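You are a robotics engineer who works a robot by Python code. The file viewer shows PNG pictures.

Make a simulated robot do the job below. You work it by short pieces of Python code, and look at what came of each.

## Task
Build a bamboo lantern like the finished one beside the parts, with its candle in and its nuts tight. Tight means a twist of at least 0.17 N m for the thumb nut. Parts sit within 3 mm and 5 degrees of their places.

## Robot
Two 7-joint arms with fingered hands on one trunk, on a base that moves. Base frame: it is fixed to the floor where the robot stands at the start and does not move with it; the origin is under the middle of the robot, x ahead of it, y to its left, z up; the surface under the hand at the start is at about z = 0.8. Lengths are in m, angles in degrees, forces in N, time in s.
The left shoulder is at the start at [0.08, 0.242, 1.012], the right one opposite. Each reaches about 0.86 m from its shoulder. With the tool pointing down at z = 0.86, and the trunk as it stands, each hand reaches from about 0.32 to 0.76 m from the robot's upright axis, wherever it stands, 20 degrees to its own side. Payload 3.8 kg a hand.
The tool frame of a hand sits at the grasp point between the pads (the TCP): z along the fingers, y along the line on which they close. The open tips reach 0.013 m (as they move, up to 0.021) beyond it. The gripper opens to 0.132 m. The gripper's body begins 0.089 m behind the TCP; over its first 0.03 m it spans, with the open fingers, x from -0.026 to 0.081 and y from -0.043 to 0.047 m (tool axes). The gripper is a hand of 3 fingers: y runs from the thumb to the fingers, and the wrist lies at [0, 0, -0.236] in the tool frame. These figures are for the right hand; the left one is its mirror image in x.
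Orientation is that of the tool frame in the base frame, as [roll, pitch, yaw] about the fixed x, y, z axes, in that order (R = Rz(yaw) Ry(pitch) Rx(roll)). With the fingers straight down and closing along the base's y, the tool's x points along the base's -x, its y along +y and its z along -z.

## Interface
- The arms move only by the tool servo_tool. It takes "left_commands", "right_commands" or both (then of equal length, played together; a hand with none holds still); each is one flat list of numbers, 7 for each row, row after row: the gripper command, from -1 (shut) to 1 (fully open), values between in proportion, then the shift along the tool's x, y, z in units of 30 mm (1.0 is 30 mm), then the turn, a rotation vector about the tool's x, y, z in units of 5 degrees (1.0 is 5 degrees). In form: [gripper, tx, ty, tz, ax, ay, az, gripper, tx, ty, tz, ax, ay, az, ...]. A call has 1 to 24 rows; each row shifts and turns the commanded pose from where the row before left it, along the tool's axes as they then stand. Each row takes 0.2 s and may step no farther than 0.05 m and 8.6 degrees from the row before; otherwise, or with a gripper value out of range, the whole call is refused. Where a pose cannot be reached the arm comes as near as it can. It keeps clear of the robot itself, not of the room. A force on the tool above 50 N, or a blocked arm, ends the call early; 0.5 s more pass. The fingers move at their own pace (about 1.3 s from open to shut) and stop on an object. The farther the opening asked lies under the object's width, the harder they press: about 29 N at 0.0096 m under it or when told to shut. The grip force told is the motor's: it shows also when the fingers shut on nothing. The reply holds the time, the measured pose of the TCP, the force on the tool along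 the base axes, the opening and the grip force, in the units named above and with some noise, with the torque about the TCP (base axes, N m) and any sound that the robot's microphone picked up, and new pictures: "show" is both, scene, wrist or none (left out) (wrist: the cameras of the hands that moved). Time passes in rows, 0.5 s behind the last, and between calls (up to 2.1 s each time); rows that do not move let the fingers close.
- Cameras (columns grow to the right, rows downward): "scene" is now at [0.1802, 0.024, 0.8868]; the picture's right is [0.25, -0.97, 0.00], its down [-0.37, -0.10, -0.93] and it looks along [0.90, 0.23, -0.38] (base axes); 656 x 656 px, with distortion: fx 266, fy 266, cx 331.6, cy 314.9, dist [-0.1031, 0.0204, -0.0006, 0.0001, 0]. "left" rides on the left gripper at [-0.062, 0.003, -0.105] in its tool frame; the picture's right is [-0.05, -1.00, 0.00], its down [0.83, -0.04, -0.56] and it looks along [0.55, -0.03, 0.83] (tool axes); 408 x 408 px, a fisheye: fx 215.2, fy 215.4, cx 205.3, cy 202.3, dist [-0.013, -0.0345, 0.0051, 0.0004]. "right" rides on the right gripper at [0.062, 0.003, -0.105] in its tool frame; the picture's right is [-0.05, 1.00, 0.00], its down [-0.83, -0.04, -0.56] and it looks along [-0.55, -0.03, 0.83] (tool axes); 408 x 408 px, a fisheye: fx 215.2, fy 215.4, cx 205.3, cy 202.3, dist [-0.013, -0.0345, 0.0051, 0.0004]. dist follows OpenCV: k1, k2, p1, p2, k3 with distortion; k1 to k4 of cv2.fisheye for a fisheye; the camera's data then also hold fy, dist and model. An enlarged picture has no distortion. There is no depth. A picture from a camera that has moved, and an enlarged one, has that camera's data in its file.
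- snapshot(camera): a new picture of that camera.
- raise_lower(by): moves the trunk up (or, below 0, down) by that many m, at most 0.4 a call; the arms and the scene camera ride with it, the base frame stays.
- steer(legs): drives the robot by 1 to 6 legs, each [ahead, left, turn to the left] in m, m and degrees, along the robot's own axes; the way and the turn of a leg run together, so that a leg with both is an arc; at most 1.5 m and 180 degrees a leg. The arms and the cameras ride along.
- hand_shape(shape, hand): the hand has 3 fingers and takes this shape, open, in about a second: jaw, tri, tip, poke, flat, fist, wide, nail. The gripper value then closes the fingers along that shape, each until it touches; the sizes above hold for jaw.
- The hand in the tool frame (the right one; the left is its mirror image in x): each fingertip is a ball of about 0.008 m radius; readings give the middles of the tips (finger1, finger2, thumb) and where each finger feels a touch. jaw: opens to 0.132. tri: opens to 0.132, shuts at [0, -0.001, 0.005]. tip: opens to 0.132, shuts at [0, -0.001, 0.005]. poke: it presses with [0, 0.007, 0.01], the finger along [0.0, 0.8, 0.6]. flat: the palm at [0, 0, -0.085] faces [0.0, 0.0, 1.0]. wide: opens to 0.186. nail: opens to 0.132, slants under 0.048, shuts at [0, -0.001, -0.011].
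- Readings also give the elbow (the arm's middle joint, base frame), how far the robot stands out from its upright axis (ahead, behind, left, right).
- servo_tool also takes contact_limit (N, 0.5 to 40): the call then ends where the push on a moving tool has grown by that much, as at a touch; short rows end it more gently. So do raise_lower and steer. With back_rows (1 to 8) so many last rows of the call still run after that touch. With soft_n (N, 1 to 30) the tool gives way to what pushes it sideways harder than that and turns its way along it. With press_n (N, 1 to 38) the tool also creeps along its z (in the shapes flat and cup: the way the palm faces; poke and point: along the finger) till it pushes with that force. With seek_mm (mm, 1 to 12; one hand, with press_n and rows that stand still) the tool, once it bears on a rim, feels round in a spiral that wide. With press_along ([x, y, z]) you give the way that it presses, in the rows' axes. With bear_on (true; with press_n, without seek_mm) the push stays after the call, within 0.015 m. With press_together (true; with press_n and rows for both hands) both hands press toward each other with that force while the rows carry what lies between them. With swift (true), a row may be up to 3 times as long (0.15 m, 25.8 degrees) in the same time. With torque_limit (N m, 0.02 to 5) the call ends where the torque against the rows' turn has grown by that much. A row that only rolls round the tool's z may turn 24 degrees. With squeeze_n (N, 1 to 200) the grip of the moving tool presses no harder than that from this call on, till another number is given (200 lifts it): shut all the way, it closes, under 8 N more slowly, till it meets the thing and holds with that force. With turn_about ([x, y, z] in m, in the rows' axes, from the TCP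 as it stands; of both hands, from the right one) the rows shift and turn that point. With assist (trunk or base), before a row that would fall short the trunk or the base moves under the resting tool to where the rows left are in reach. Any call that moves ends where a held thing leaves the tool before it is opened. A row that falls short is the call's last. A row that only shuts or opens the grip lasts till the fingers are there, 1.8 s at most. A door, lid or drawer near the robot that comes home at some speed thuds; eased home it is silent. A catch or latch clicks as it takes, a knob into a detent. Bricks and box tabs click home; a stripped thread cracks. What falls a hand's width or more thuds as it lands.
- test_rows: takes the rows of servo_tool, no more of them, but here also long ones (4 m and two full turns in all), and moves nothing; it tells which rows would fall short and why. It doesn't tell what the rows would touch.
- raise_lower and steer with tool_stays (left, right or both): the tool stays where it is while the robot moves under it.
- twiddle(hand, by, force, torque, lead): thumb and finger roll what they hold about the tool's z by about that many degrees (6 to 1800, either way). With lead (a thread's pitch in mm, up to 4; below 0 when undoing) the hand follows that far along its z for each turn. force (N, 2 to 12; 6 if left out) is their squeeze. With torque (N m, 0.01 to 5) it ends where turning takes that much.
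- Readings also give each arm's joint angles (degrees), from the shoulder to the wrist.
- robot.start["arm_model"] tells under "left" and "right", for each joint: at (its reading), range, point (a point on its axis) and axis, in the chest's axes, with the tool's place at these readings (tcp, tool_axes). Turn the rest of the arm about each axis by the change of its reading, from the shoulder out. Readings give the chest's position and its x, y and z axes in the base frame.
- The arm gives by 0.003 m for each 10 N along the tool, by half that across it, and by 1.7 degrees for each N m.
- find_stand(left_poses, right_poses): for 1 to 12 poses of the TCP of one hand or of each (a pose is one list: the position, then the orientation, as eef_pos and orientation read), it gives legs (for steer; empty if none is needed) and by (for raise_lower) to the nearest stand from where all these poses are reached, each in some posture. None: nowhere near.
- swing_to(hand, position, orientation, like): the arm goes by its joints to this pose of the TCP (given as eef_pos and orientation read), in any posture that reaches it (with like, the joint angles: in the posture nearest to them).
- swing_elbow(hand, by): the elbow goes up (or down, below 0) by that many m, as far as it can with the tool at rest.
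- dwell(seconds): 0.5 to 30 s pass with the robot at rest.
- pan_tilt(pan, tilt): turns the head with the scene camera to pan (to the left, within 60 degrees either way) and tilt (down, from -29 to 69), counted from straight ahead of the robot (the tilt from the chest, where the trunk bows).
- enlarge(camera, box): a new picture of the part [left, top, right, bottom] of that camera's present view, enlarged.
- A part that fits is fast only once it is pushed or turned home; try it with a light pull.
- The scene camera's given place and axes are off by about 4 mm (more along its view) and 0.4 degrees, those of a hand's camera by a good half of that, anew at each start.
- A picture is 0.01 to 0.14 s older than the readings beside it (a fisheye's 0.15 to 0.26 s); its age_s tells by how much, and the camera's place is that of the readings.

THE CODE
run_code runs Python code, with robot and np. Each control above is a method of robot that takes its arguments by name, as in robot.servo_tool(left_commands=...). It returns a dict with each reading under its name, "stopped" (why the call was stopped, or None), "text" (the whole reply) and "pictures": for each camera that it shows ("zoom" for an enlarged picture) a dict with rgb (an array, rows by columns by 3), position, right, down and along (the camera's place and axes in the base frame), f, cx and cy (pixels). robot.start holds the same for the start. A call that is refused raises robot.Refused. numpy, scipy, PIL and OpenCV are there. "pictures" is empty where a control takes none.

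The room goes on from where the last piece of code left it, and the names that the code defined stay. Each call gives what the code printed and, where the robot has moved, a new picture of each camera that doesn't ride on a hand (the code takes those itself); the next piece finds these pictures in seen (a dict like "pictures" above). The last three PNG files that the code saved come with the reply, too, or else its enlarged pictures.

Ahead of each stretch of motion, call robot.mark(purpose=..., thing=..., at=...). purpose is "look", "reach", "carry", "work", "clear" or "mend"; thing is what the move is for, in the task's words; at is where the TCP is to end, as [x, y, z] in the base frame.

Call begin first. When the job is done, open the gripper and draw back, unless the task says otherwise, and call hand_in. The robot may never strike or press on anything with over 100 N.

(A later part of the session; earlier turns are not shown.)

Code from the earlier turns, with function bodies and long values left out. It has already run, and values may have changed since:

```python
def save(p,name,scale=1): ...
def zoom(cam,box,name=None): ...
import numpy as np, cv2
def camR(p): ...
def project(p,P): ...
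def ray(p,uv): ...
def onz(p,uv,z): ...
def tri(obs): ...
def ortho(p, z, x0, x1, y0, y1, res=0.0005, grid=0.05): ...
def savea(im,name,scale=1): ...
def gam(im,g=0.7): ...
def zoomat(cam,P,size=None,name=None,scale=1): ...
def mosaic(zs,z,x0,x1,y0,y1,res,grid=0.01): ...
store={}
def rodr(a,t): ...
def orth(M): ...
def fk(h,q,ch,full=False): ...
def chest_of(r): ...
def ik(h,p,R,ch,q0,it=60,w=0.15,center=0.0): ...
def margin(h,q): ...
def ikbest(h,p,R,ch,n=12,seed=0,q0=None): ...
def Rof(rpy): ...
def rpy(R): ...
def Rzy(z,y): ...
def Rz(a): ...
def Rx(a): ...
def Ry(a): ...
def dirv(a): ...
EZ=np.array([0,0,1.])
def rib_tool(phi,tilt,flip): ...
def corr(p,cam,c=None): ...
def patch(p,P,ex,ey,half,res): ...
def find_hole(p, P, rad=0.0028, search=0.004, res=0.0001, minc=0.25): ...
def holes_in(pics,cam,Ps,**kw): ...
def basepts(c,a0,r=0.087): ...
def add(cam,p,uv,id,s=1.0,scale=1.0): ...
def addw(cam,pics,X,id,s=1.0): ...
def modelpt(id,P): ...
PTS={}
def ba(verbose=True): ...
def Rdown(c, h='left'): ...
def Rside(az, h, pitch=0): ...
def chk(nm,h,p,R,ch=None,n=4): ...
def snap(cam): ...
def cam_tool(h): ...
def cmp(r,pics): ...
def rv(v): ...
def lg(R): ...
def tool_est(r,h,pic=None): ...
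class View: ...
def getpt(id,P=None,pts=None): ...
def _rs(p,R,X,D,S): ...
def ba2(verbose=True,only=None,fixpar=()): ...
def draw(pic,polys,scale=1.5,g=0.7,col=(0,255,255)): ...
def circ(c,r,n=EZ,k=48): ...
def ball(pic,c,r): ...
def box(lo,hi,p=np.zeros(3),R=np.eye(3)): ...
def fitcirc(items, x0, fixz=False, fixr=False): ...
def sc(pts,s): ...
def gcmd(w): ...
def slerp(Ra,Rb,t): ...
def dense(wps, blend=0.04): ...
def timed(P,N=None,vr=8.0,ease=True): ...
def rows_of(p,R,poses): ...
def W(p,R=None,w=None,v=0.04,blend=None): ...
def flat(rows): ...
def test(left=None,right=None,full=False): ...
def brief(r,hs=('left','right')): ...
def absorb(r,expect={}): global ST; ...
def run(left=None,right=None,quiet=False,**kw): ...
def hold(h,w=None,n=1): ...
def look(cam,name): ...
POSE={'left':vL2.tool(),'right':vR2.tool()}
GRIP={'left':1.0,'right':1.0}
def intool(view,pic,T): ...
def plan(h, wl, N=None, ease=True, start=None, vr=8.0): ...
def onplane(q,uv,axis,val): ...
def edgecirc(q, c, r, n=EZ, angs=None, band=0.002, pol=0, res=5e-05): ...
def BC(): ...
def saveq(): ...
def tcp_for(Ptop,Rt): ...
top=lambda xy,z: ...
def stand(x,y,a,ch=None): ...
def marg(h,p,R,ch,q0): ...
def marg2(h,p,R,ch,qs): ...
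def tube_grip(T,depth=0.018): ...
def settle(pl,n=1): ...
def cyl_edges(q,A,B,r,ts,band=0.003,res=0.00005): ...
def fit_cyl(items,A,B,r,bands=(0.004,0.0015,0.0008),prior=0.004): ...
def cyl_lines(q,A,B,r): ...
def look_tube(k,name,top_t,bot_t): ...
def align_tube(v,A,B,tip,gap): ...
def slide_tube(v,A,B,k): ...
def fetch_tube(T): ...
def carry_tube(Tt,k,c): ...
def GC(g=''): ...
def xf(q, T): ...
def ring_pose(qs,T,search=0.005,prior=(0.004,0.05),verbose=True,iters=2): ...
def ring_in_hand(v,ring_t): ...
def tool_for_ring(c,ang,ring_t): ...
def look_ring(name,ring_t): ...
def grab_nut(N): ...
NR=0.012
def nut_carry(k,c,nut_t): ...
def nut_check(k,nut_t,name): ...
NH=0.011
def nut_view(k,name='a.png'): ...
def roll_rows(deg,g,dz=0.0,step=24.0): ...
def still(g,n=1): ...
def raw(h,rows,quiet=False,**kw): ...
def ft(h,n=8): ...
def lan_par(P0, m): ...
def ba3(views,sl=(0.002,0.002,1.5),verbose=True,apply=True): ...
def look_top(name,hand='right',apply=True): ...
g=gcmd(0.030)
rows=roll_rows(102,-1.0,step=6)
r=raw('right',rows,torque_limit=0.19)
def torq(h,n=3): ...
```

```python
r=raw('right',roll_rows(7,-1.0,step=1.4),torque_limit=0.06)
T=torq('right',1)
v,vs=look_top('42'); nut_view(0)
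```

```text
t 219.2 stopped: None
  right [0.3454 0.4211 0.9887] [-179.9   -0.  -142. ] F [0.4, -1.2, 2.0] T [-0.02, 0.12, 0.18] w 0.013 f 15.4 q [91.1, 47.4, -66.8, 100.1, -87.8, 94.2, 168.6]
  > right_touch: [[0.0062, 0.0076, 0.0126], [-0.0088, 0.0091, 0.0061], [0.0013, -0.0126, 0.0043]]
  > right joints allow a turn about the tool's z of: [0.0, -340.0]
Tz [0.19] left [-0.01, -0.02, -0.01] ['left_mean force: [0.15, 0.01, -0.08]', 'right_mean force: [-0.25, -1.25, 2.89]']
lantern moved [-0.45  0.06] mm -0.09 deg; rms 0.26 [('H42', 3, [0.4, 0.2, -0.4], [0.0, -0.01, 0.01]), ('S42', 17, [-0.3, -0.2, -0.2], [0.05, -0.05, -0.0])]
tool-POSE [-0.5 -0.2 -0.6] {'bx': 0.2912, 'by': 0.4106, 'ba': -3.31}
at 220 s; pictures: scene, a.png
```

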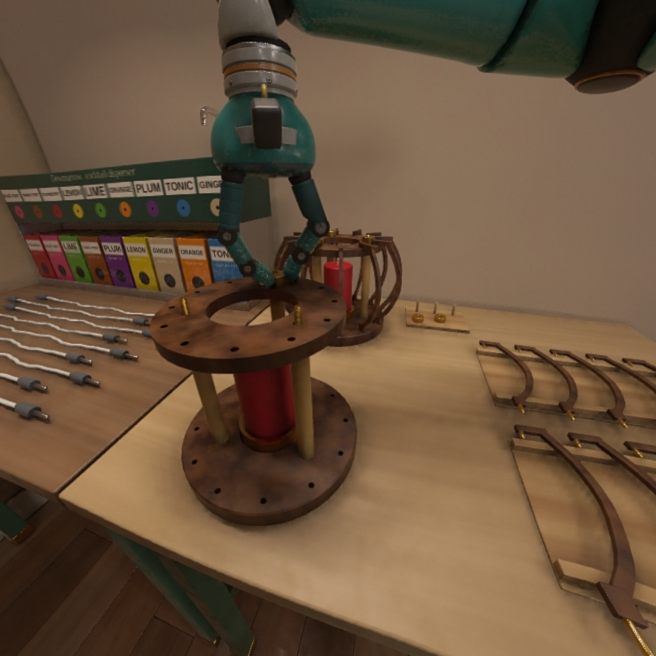

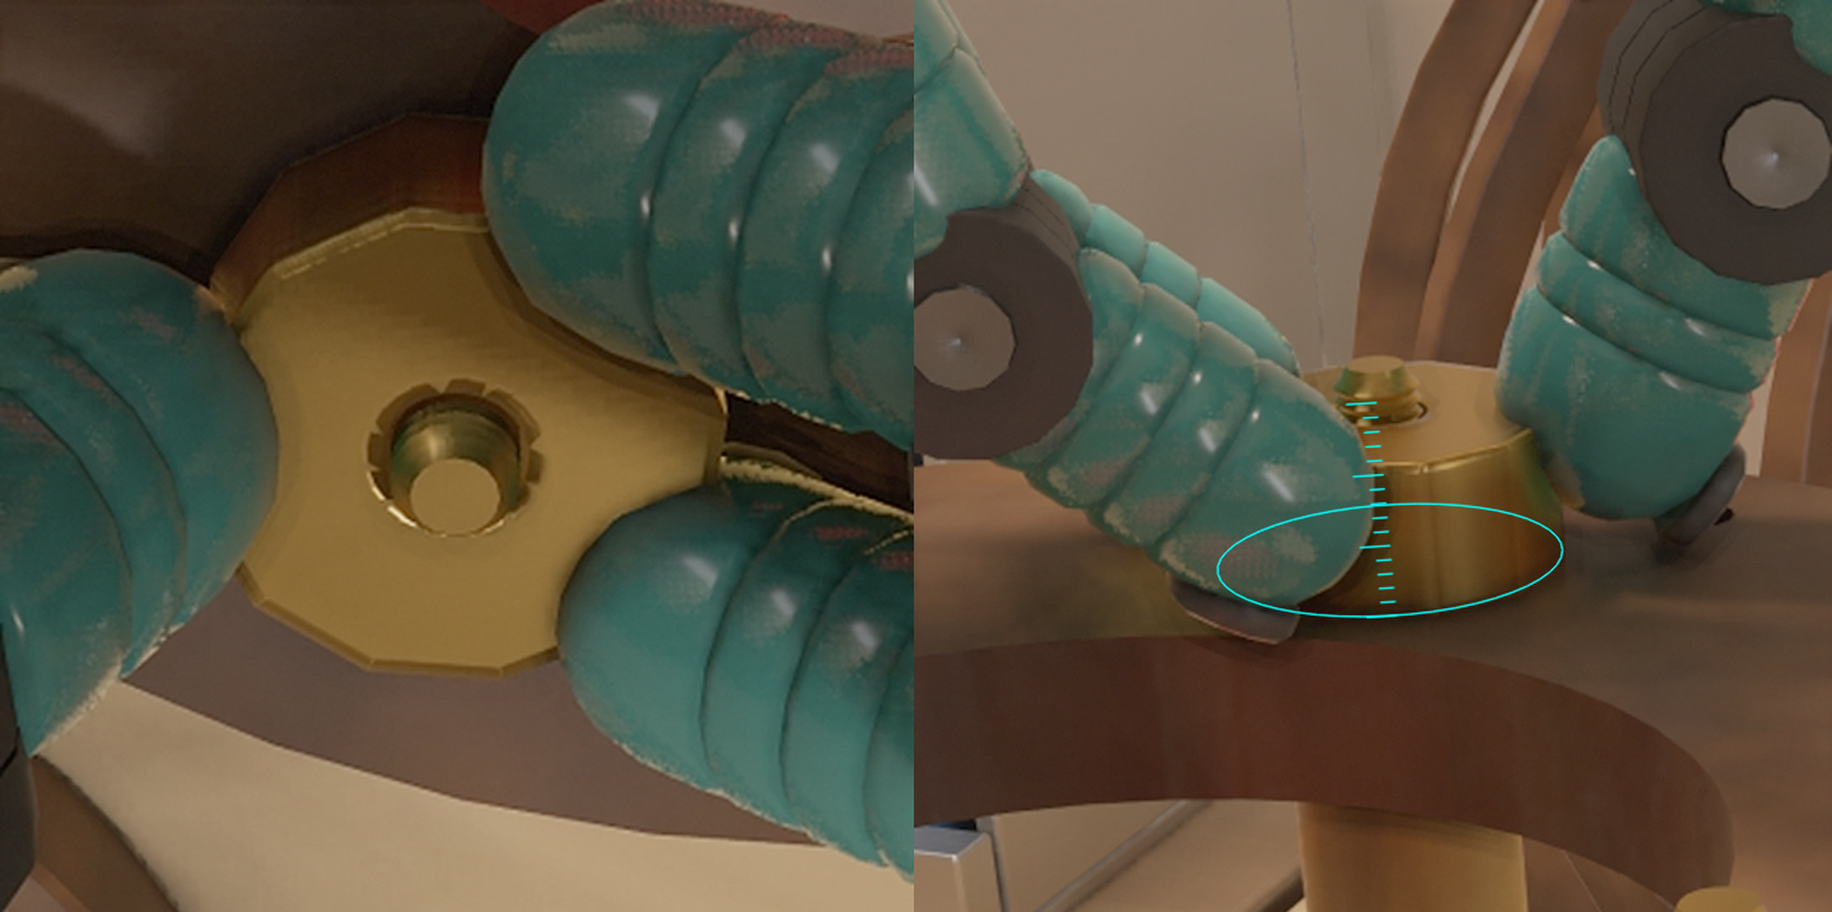

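```python
g=gcmd(0.030)
r=raw('right',still(g,1)+roll_rows(-192,g))
r=raw('right',still(-1.0,1)+roll_rows(39,-1.0,step=3),squeeze_n=20,torque_limit=0.25)
print(r['right_fingertips'])
v,vs=look_top('43'); nut_view(0)
```

```text
t 222.8 stopped: None
  right [0.3452 0.4212 0.9884] [179.9   0.2  49.8] F [0.1, 0.8, -0.1] T [-0.01, -0.01, 0.0] w 0.03 f 0.1 q [89.5, 46.6, -64.4, 99.6, -88.9, 96.2, -23.3]
  > right_touch: [[0.0113, 0.022, 0.016], -, -]
  > right joints allow a turn about the tool's z of: [190.0, -140.0]
t 225.4 stopped: stopped in row 7 (right hand): the torque grew by the amount asked; the commanded pose is now the measured one
  right [0.3435 0.4231 0.9934] [-179.8   -0.5   34.3] F [0.7, 0.9, 10.6] T [0.19, 0.0, 0.07] w 0.0095 f 20.2 q [89.9, 46.6, -64.2, 100.0, -89.0, 96.1, -7.5]
  > right_touch: [[0.0067, 0.0132, 0.0141], [-0.0063, 0.0103, 0.0131], [0.002, -0.0105, 0.0099]]
  > right joints allow a turn about the tool's z of: [180.0, -160.0]
  > stopped in row 7 (right hand): the torque grew by the amount asked; the commanded pose is now the measured one
[[0.0116, 0.0136, 0.0065], [-0.0121, 0.0124, 0.0057], [0.0009, -0.0092, 0.001]]
lantern moved [0.3  0.59] mm 0.15 deg; rms 0.66 [('H43', 4, [-0.3, -0.2, -3.5], [-0.13, -0.08, -0.23]), ('S43', 17, [0.2, 0.1, -0.3], [0.02, -0.05, 0.1])]
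tool-POSE [ 0.  -0.5 -4.5] {'bx': 0.2915, 'by': 0.4112, 'ba': -3.158}
at 225 s; pictures: scene, a.png
```

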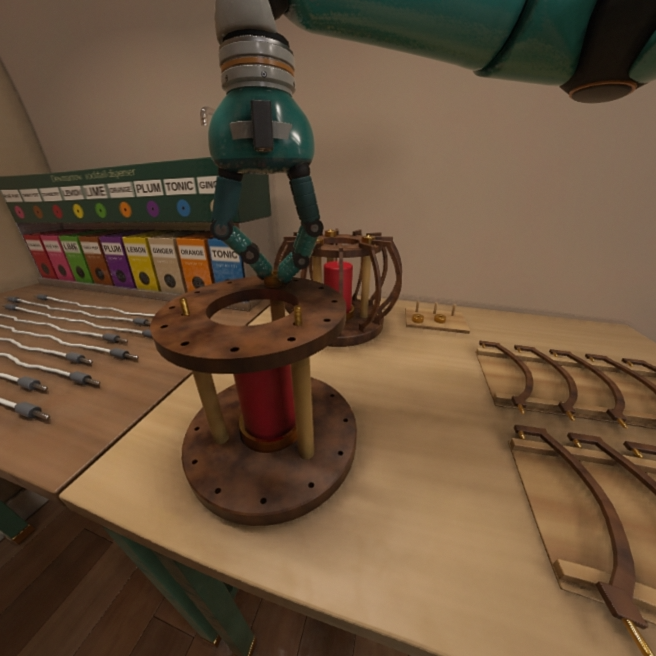

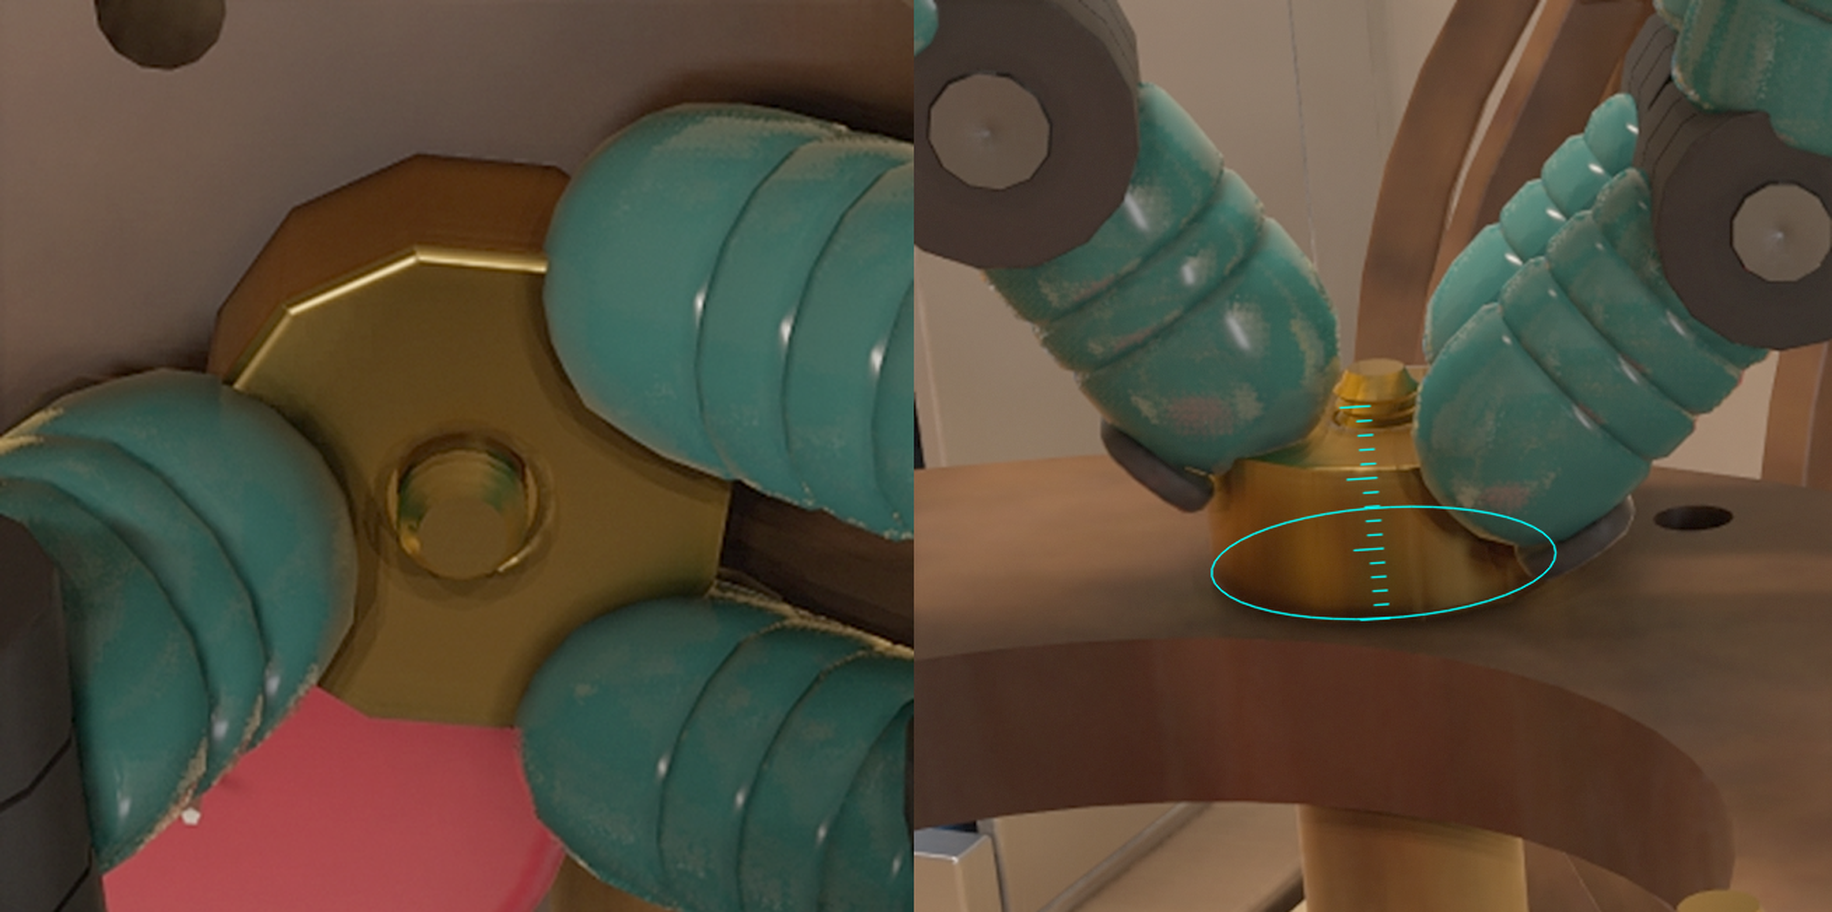

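```python
vs=look('scene','tmp2')
MC=np.array([0.60,0.44,0.8226])
z1=vs.zoom(np.array([0.60,0.40,0.89]),150); z2=vs.zoom(np.array([0.68,0.24,0.82]),90)
a=draw(vs.fix(z1),[circ(MC,0.098),circ(MC+0.077*EZ,0.126),circ(MC+0.152*EZ,0.082)],1.0)
b=draw(vs.fix(z2),[PTS['N0'],PTS['N1']],1.0)
savea(np.hstack([a[:652],b[:652]]),'a.png',1.4)
print({k:np.round(v,4) for k,v in PTS.items()}, list(store))
```

```text
{'N1': array([0.6723, 0.2314, 0.8197]), 'N2': array([0.6662, 0.191 , 0.8195]), 'P0': array([0.222 , 0.1022, 0.817 ]), 'P1': array([0.2285, 0.0407, 0.8169]), 'Q0': array([0.3759, 0.1324, 0.8165]), 'Q1': array([0.3824, 0.0707, 0.8169]), 'N0': array([0.6556, 0.2774, 0.8197]), 'T0': array([0.7015, 0.2827, 0.9485]), 'T1': array([0.7069, 0.2431, 0.9485]), 'T2': array([0.7122, 0.2035, 0.9486]), 'WICK': array([0.2658, 0.1801, 0.9086])} ['S0', 'R0_ribs', 'R0_far', 'L0_base', 'R0_base', 'L0_misc', 'L0_ribs', 'S0_cup', 'S1', 'S2_base']
at 225 s; pictures: a.png
```

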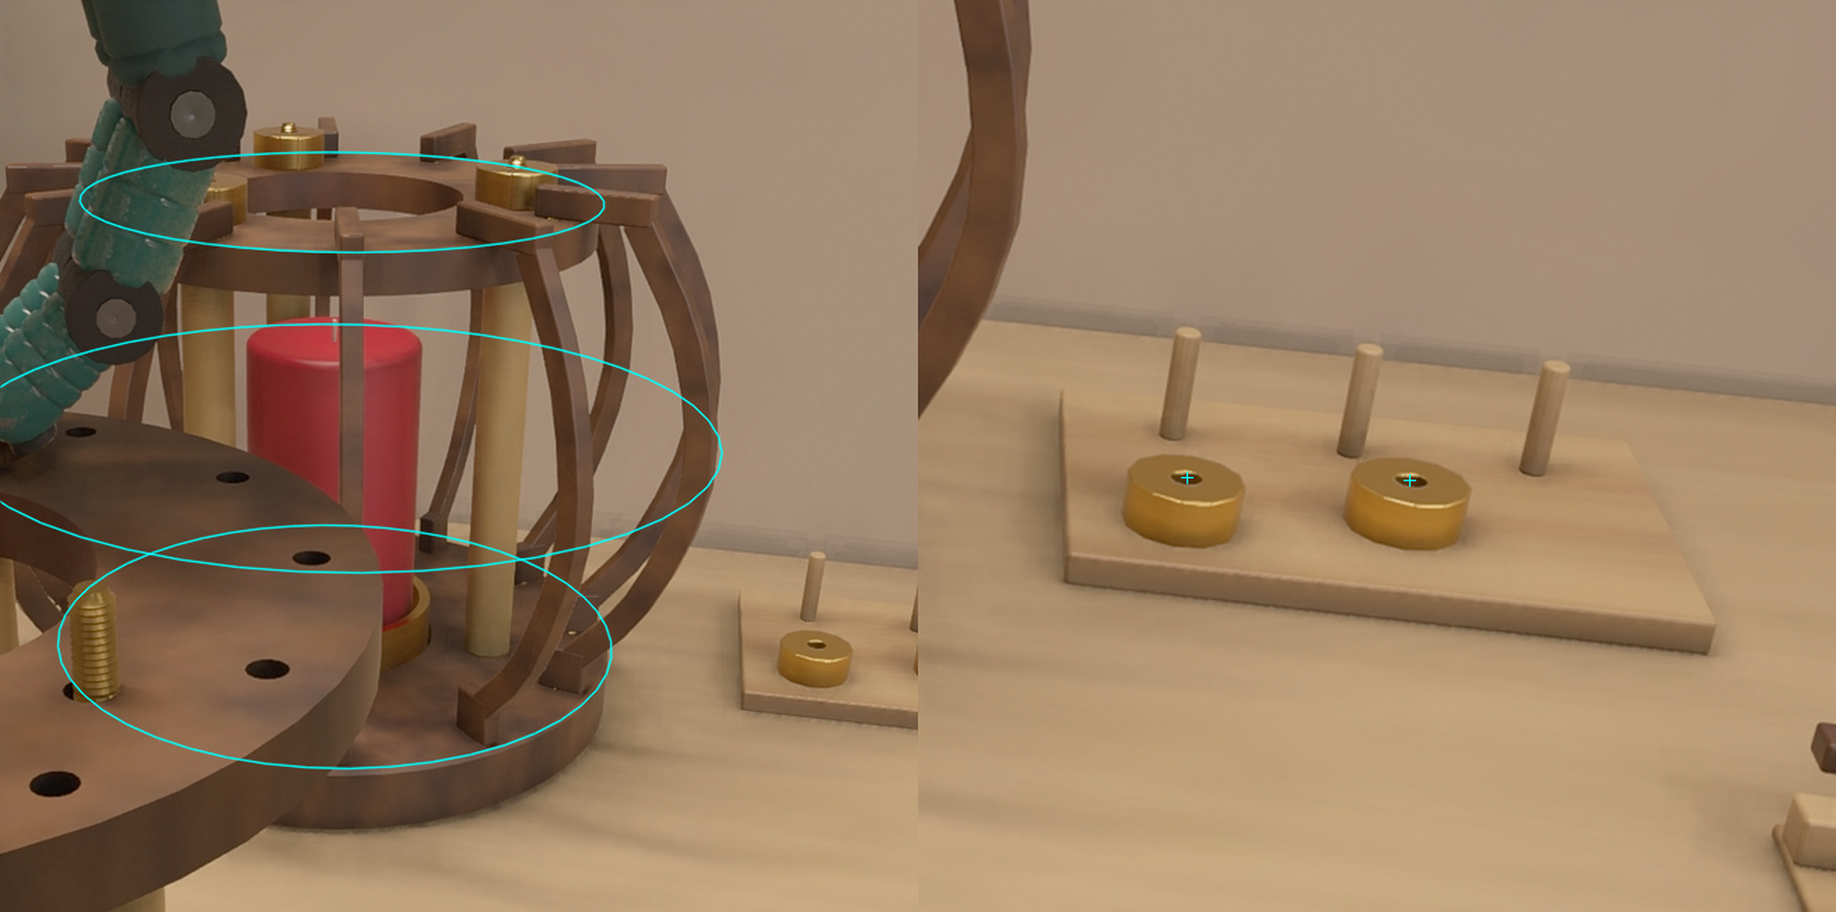

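```python
q=vs.fix(z2)
cor=[onz(q,np.array([u/1.4-656,v/1.4]),0.8088) for u,v in ((1067,556),(1714,625),(1628,443),(1062,392))]
print(np.round(cor,4))
pegs=[np.array([0.7000,0.2827]),np.array([0.7055,0.2431]),np.array([0.711,0.2035])]
def edge_d(P):
    ds=[]
    for i in range(4):
        a=cor[i][:2]; b=cor[(i+1)%4][:2]; t=(b-a)/np.linalg.norm(b-a); ds.append((P[:2]-a)@np.array([-t[1],t[0]]))
    return min(ds)
def clear(N,c,w,others):
    R=Rdown(c,'right'); pg=N-R[:,1]*0.0018; pg[2]=0.8235; y=w/2+0.008
    nails=[pg+R@np.array([x,s*(y-0.001),0.013]) for x,s in ((0.012,1),(-0.012,1),(0,-1))]
    m=1;mo=1
    for x,s in ((0.012,1),(-0.012,1),(0,-1)):
        for t in np.linspace(0,1,8):
            P=pg+R@np.array([x,s*(y+0.022*t),0.005-0.028*t])
            for g_ in pegs: m=min(m,np.hypot(np.linalg.norm(P[:2]-g_)-0.003,max(0,P[2]-0.836))-0.009)
            for o in others: mo=min(mo,np.hypot(max(0,np.linalg.norm(P[:2]-o[:2])-0.012),max(0,P[2]-0.82))-0.009)
    u=(MC-N)[:2]; D=np.linalg.norm(u); u=R.T@np.r_[u/D,0]
    sup=max(np.hypot(0.03*u[0],0.047*u[1]),-0.042*u[0]+0.01*abs(u[1]),0.09*u[0]+0.02*abs(u[1]),(y+0.032)*abs(u[1])+0.02*abs(u[0]))
    return [round(edge_d(n)*1000) for n in nails],round(m*1000),round(mo*1000),round((D-0.125-sup)*1000)
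for c in range(-90,200,15): print(c,clear(PTS['N0'],c,0.032,[PTS['N1']]),clear(PTS['N1'],c,0.032,[]))
```

```text
[[0.6299 0.2986 0.8088]
 [0.6478 0.1708 0.8088]
 [0.7365 0.1819 0.8088]
 [0.7173 0.3101 0.8088]]
-90 ([0, 3, 28], -5, 26, 4) ([10, 13, 32], 0, 1000, 53)
-75 ([3, 0, 21], -4, 24, 4) ([13, 10, 31], -9, 1000, 53)
-60 ([7, -2, 15], 6, 18, 4) ([18, 9, 33], -5, 1000, 53)
-45 ([13, -2, 9], 16, 11, 4) ([23, 9, 36], 3, 1000, 53)
-30 ([19, 0, 5], 24, 5, -5) ([29, 10, 41], 3, 1000, 44)
-15 ([25, 3, 1], 31, 1, -11) ([33, 13, 42], 7, 1000, 38)
0 ([31, 8, 0], 26, 0, -13) ([35, 18, 36], 15, 1000, 36)
15 ([37, 13, 0], 17, 3, -10) ([38, 23, 30], 6, 1000, 38)
30 ([39, 19, 1], 9, 1, -12) ([37, 30, 23], -2, 1000, 37)
45 ([34, 26, 5], 7, 0, -12) ([34, 33, 18], -1, 1000, 37)
60 ([28, 32, 3], 3, 2, -27) ([32, 35, 13], 0, 1000, 22)
75 ([21, 37, 0], -5, 7, -39) ([32, 38, 10], -4, 1000, 10)
90 ([15, 39, -2], -2, 13, -45) ([33, 37, 8], -8, 1000, 4)
105 ([10, 34, -2], -3, 20, -44) ([36, 34, 8], -3, 1000, 5)
120 ([5, 27, -1], -5, 26, -45) ([41, 32, 10], -6, 1000, 4)
135 ([2, 21, 3], 4, 24, -43) ([42, 32, 13], -9, 1000, 6)
150 ([0, 15, 7], 12, 17, -34) ([36, 34, 17], -1, 1000, 15)
165 ([0, 9, 13], 18, 9, -20) ([30, 37, 23], 5, 1000, 29)
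180 ([2, 5, 19], 25, 3, -13) ([24, 41, 29], 8, 1000, 36)
195 ([5, 2, 26], 28, -1, -10) ([18, 42, 33], 16, 1000, 38)
at 225 s; pictures: none, as the robot has not moved
```

```python
RN=Rdown(-45,'right'); N=PTS['N0']; pg=N-RN[:,1]*0.0018
robot.mark(purpose='clear',thing='thumb nut',at=[0.345,0.42,1.02])
r=raw('right',still(gcmd(0.033),1),quiet=True); absorb(r,{'right':None})
p,R=POSE['right']
pl=settle(plan('right',[W(p+0.03*EZ,v=0.02,blend=0.02),W([0.50,0.25,0.99],RN,blend=0.08),W([pg[0]-0.008,pg[1]-0.022,0.885],blend=0.025),W([pg[0],pg[1]-0.001,0.842],v=0.015)]),3)
print(len(pl),test(right=pl))
robot.mark(purpose='reach',thing='thumb nut',at=[pg[0],pg[1],0.823])
r=run(right=pl)
v=look('right','R44'); z=v.zoom(N,130); vs=look('scene','S44'); zs=vs.zoom(N+0.06*EZ+[0,0.02,0],130)
savea(np.hstack([draw(v.fix(z),[circ(N,NR),N,np.array(cor+cor[:1])],1.6)[:652],draw(vs.fix(zs),[circ(N,NR)],1.0)[:652]]),'a.png',1.4)
```

```text
rows 23 | every row is in reach
23 True
t 232.0 stopped: None
  right [0.657  0.2732 0.8407] [179.8  -0.5 -45.4] F [0.7, 0.6, 0.4] T [0.03, 0.02, 0.0] w 0.0332 f 0.0 q [71.2, 58.3, -65.3, 55.6, -93.8, 79.9, 11.7]
  > left_mean force: [0.12, 0.18, -0.15]
  > right_mean force: [0.13, 0.14, 0.25]
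  > right joints allow a turn about the tool's z of: [160.0, -180.0]
at 232 s; pictures: scene, a.png
```

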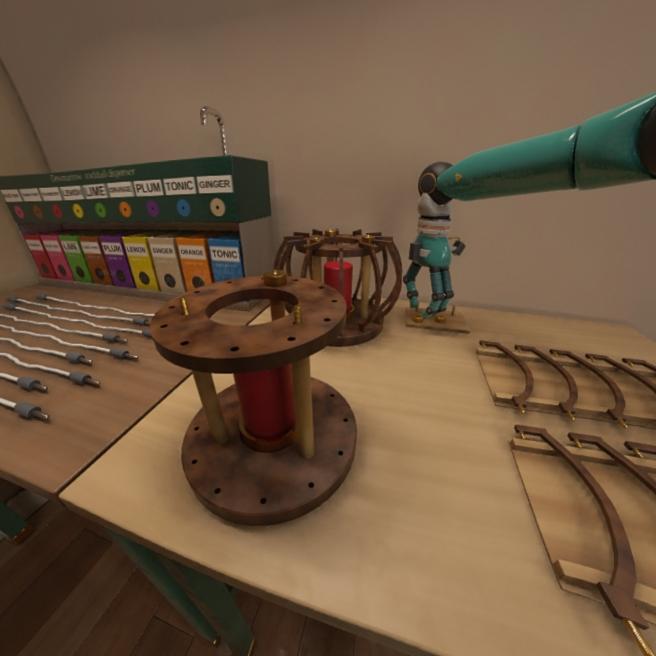

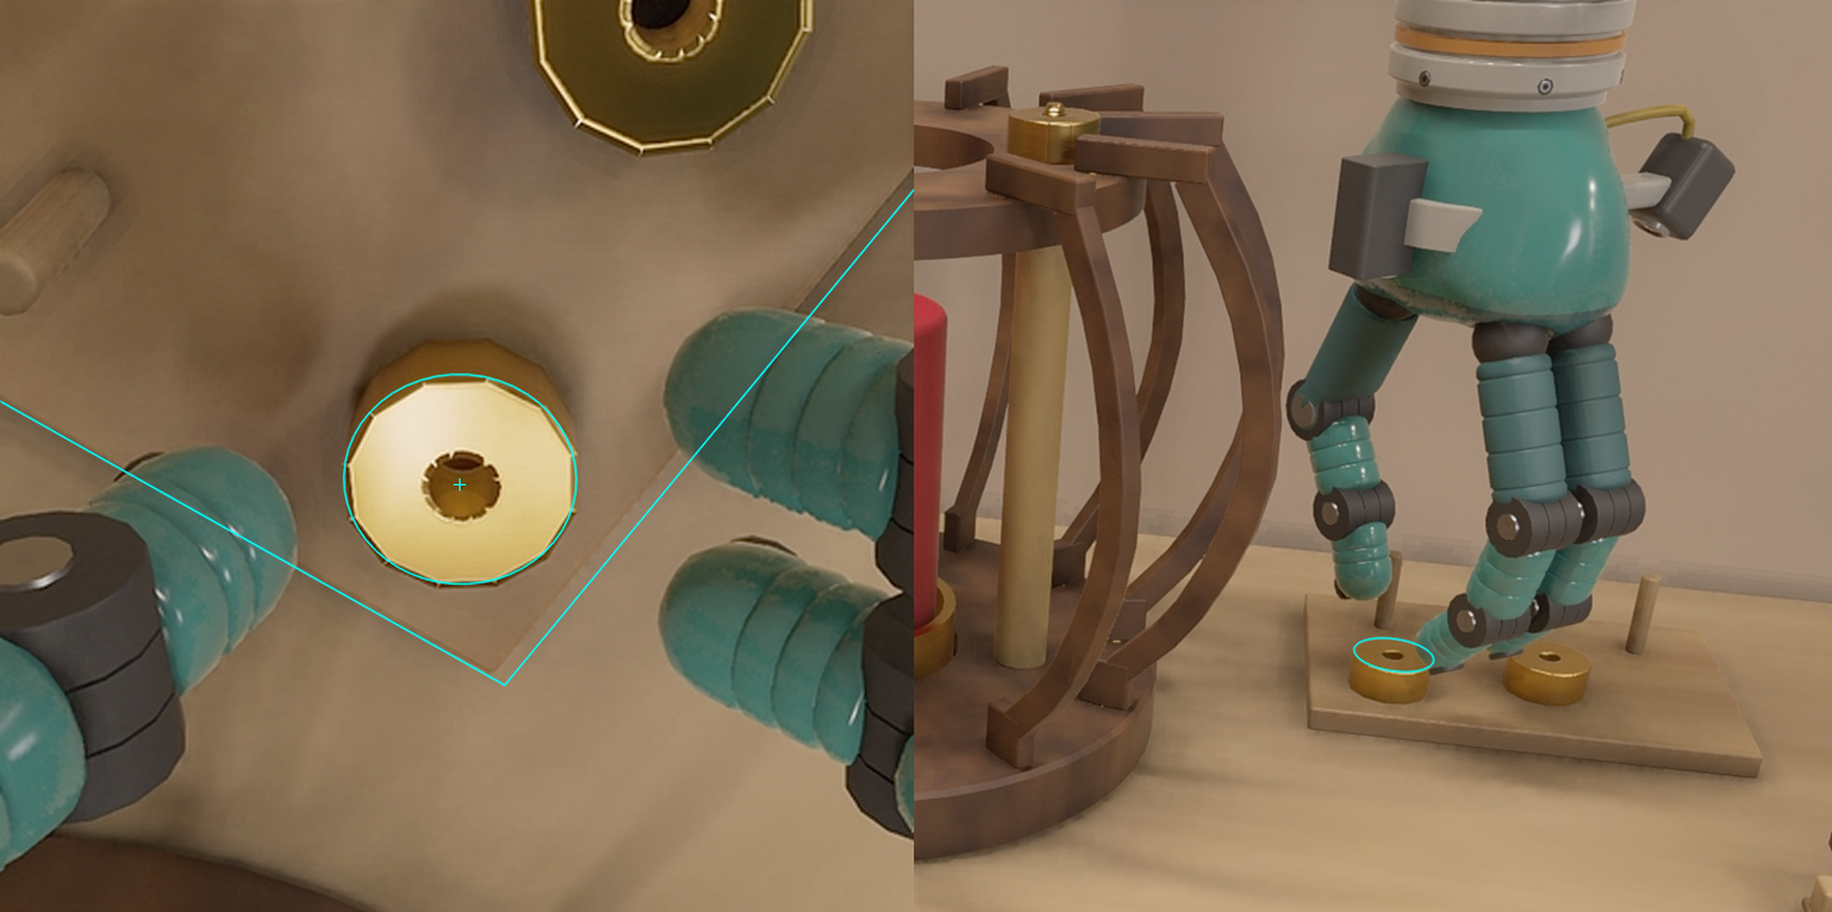

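```python
pt,Rt=v.tool(); print(pt, POSE['right'][0])
g=GRIP['right']; p0=POSE['right'][0]
pl=[(np.array([pg[0]+0.0002,p0[1]+0.6*(pg[1]-p0[1]),0.838]),RN,g)]+[(np.array([pg[0]+0.0002,pg[1]-0.0002,z]),RN,g) for z in (0.834,0.829,0.8255,0.8238,0.8238)]
r=run(right=pl,contact_limit=2.5)
v=look('right','R45'); z=v.zoom(N,130); vs=look('scene','S45'); zs=vs.zoom(N+0.01*EZ,50); print(v.tool()[0],r['right_fingertips'])
savea(np.hstack([draw(v.fix(z),[circ(N,NR),N,np.array(cor+cor[:1])],1.6)[:652],draw(vs.fix(zs),[circ(N,NR)],1.0)[:652]]),'a.png',1.4)
```

```text
[0.6566 0.2733 0.8404] [0.657  0.2732 0.8407]
t 233.4 stopped: None
  right [0.6564 0.2782 0.8236] [179.9  -0.1 -45. ] F [-0.4, 0.3, -0.6] T [0.02, -0.03, 0.01] w 0.0332 f 0.0 q [70.3, 56.4, -65.5, 53.3, -94.0, 78.1, 10.4]
  > right joints allow a turn about the tool's z of: [160.0, -180.0]
[0.6559 0.2776 0.8229] [[0.0124, 0.0239, 0.0055], [-0.0121, 0.0248, 0.005], [0.0, -0.0262, 0.0036]]
at 233 s; pictures: scene, a.png
```

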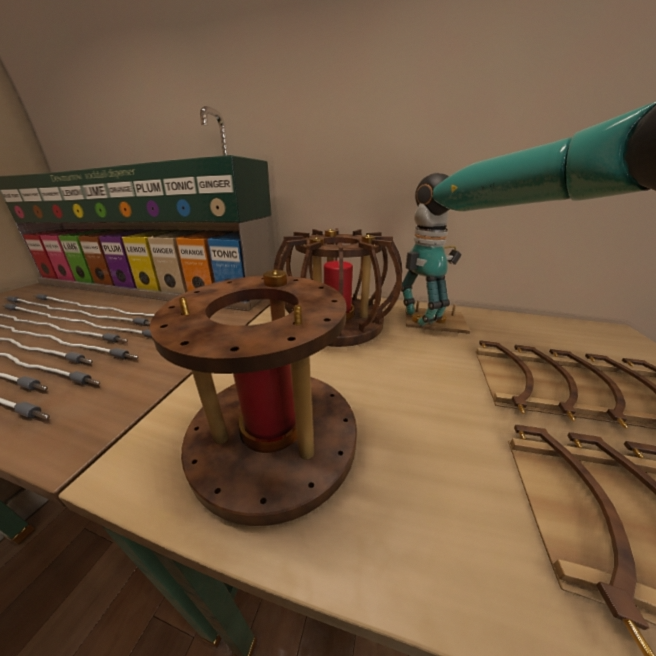

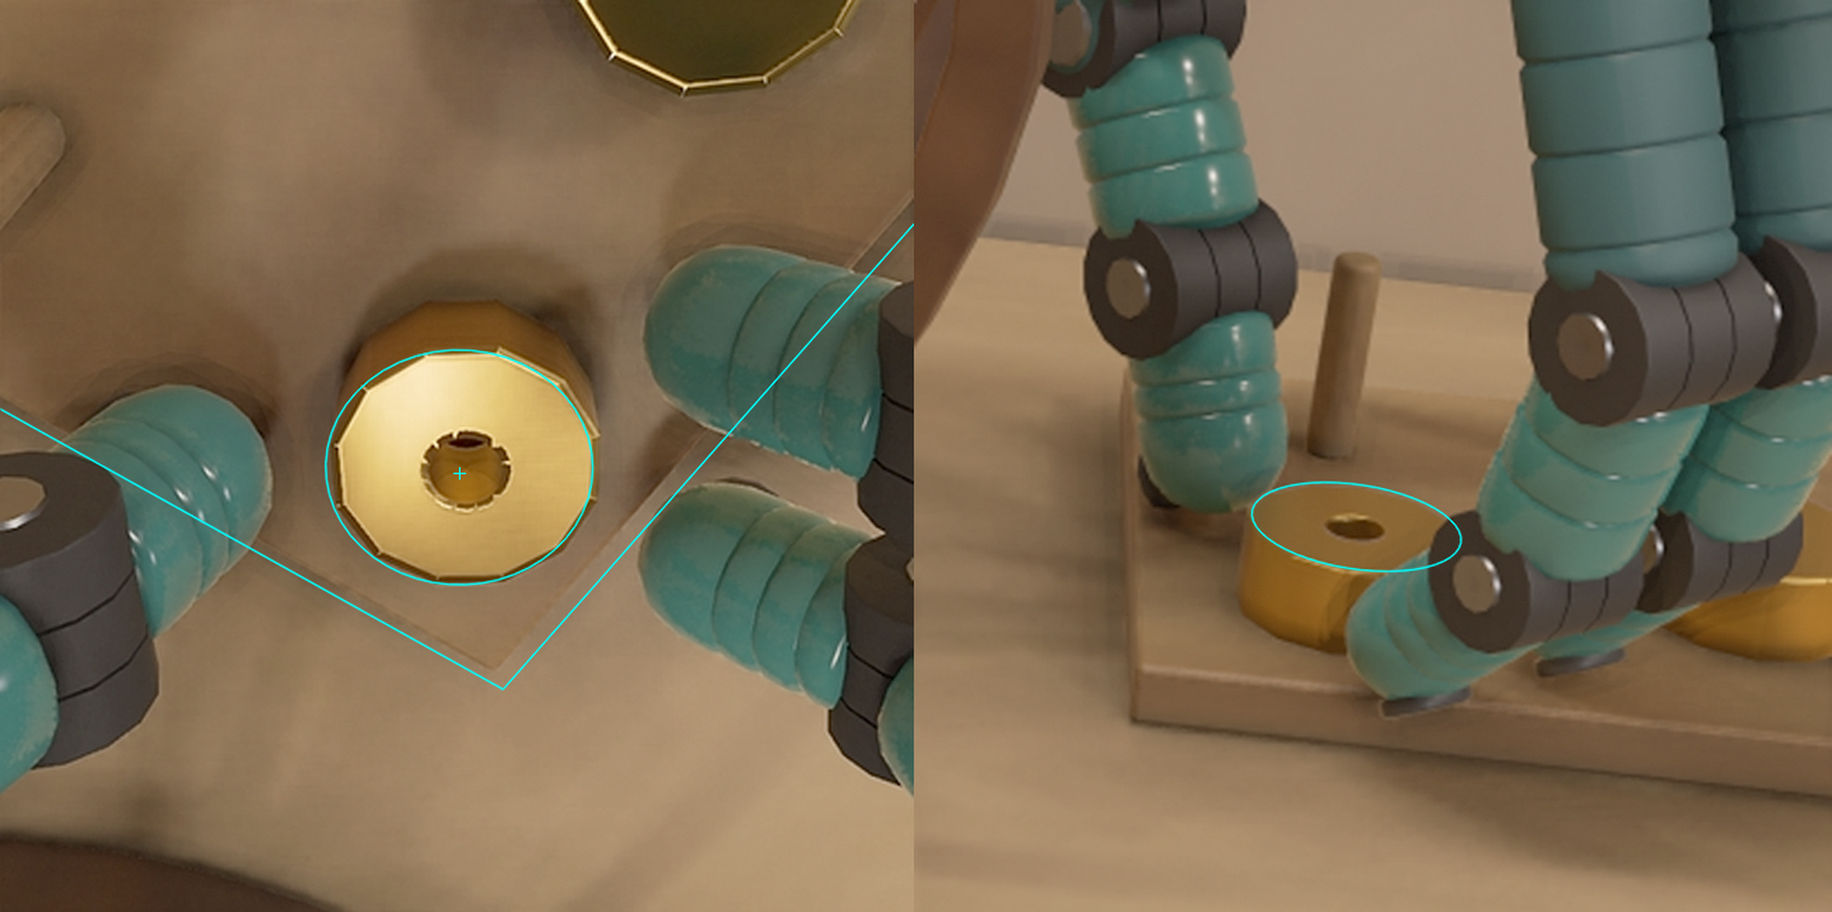

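```python
r=raw('right',still(-1.0,3),squeeze_n=8); print(r['right_fingertips'])
v=look('right','R46'); z=v.zoom(N,100); vs=look('scene','S46'); zs=vs.zoom(N+0.01*EZ,50)
savea(np.hstack([draw(v.fix(z),[circ(N,NR),N],1.6)[:652],draw(vs.fix(zs),[circ(N,NR)],1.0)[:652]]),'a.png',1.4)
```

```text
t 234.9 stopped: None
  right [0.656  0.2779 0.8236] [180.   -0.2 -45. ] F [-0.3, -0.7, 0.2] T [-0.03, 0.03, -0.01] w 0.0158 f 5.6 q [70.3, 56.4, -65.5, 53.3, -94.0, 78.1, 10.4]
  > left_mean force: [0.11, -0.12, -0.2]
  > right_mean force: [-0.33, 0.08, 0.11]
  > right_touch: [[0.0074, 0.0126, 0.005], [-0.0074, 0.0122, 0.0049], [0.0009, -0.0087, 0.0043]]
  > right joints allow a turn about the tool's z of: [160.0, -180.0]
[[0.0116, 0.0161, 0.0049], [-0.012, 0.016, 0.0047], [0.0003, -0.0166, 0.0033]]
at 235 s; pictures: scene, a.png
```

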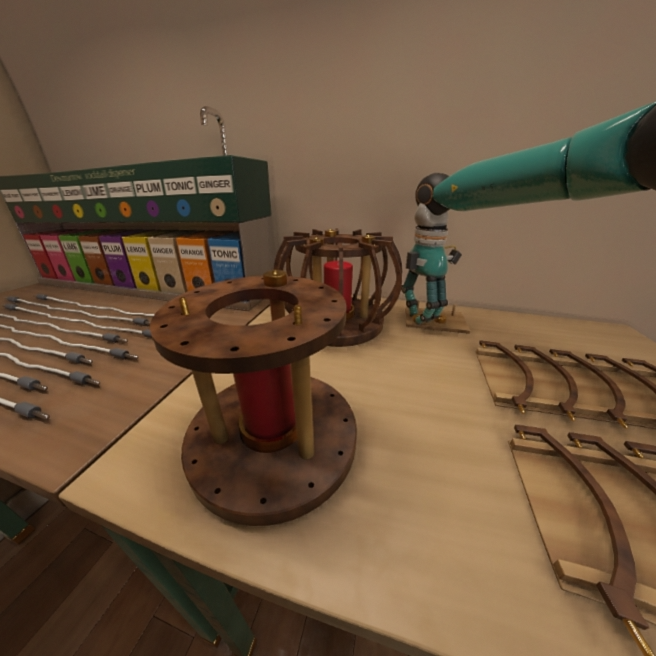

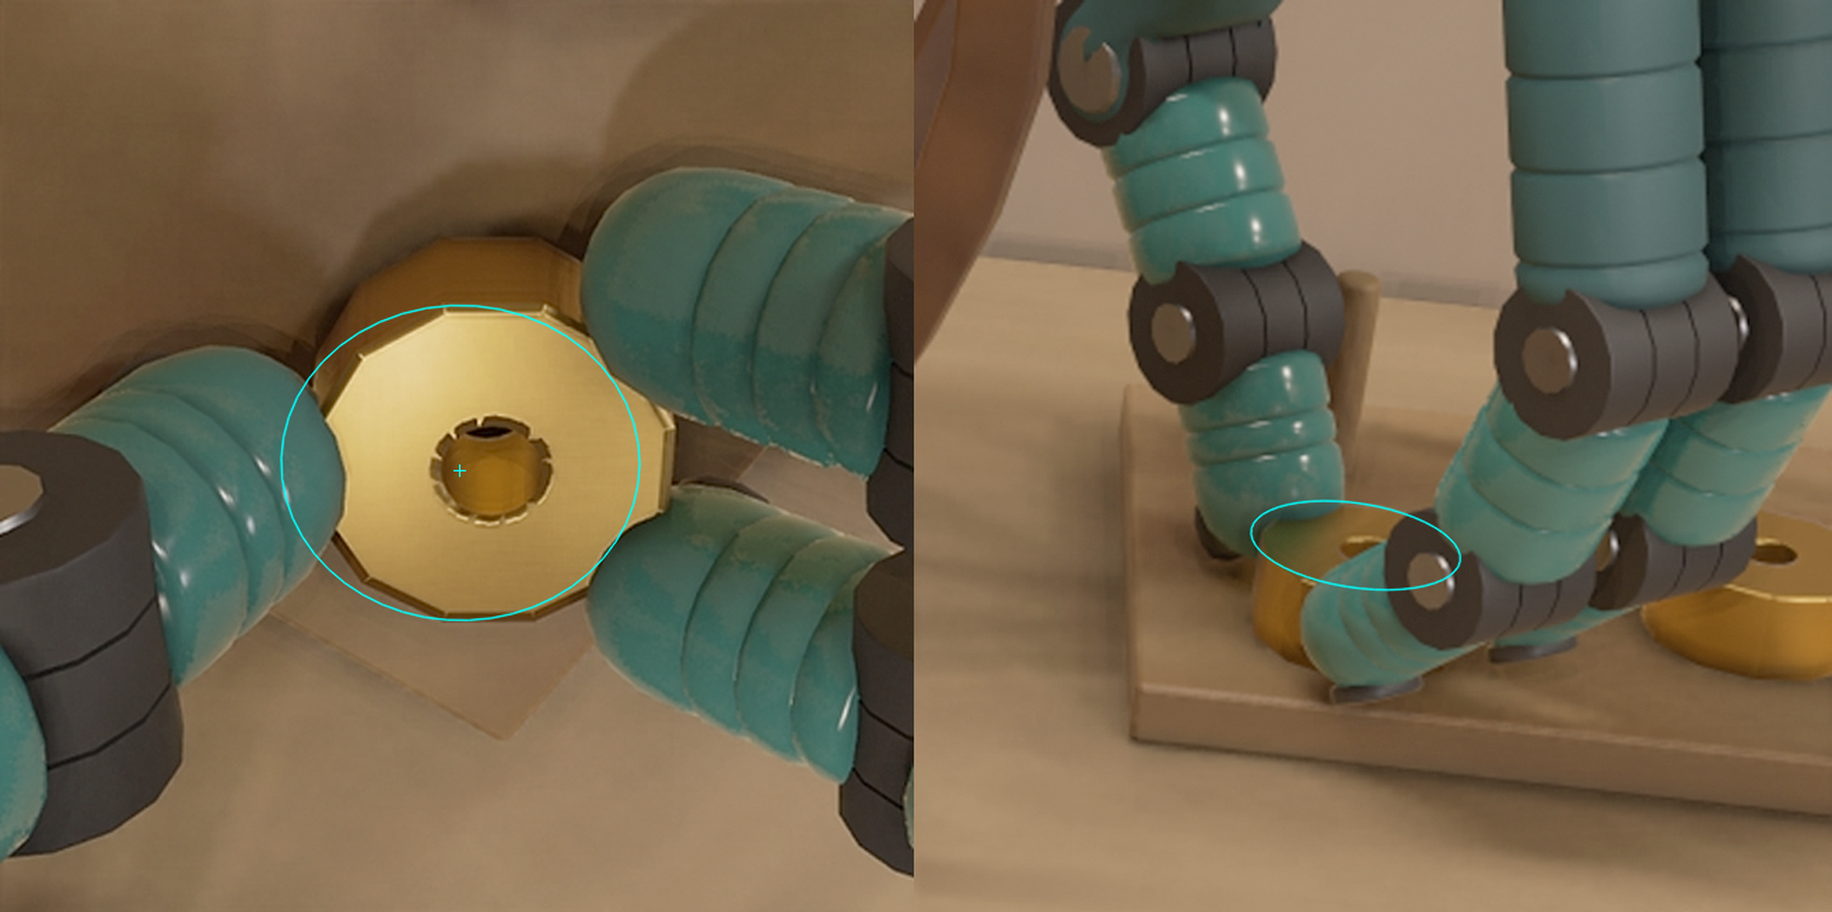

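```python
pt,Rt=v.tool(); X=onz(v.fix(z),np.array([490,468])/1.4/1.6,0.8197); nut_t=Rt.T@(X-pt); print('nut_t',nut_t)
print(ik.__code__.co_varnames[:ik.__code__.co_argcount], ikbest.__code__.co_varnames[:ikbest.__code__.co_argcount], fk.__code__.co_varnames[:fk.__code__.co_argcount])
def nut_carry(k,c0,c,nut_t,via=(0.45,0.26,1.03)):
    p,R=POSE['right']; R2=Rdown(c,'right'); tip=getpt(('RT',k)); pe=tip+(0.006+NH)*EZ-R2@nut_t
    robot.mark(purpose='carry',thing='thumb nut',at=list(tip+0.012*EZ))
    r=run(right=plan('right',[W(p+0.024*EZ,v=0.01)]))
    if r['right_finger_force']<3 or r['right_gripper_width']<0.012: print('lost?'); return False
    p,R=POSE['right']; via=np.array(via)
    pl=settle(plan('right',[W(p+[-0.02,-0.025,0.04],v=0.035,blend=0.03),W(via,Rdown(c0+0.5*(c-c0),'right'),blend=0.08),W(pe+0.02*EZ,R2,blend=0.012),W(pe,v=0.012)]),3)
    print(len(pl))
    if not test(right=pl): return False
    r=run(right=pl); return True
ok=nut_carry(1,-45,188,nut_t)
if ok: v,vs,X,zh,zs=nut_check(1,nut_t,'47')
```

```text
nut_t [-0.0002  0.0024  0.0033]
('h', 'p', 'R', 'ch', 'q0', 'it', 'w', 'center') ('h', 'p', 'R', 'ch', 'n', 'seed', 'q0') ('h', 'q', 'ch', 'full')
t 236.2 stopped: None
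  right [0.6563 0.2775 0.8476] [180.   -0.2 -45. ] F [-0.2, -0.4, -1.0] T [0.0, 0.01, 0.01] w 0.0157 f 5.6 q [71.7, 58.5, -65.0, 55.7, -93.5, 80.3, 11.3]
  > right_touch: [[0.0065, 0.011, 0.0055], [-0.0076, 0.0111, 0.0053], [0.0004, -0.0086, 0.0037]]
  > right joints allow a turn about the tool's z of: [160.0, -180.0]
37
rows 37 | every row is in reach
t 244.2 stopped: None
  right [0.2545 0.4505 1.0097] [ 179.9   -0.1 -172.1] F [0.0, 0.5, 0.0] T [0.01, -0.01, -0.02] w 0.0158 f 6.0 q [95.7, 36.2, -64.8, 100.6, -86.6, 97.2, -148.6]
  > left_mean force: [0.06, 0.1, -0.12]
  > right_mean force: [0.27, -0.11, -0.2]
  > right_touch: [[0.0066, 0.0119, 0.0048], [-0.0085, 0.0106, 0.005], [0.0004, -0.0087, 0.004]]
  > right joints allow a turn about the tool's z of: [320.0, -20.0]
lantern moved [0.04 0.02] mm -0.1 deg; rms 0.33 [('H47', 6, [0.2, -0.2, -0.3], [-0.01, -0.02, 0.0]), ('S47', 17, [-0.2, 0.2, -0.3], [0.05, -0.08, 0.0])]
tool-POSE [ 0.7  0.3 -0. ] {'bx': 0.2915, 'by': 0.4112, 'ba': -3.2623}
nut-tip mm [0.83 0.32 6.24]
at 244 s; pictures: scene, a.png
```

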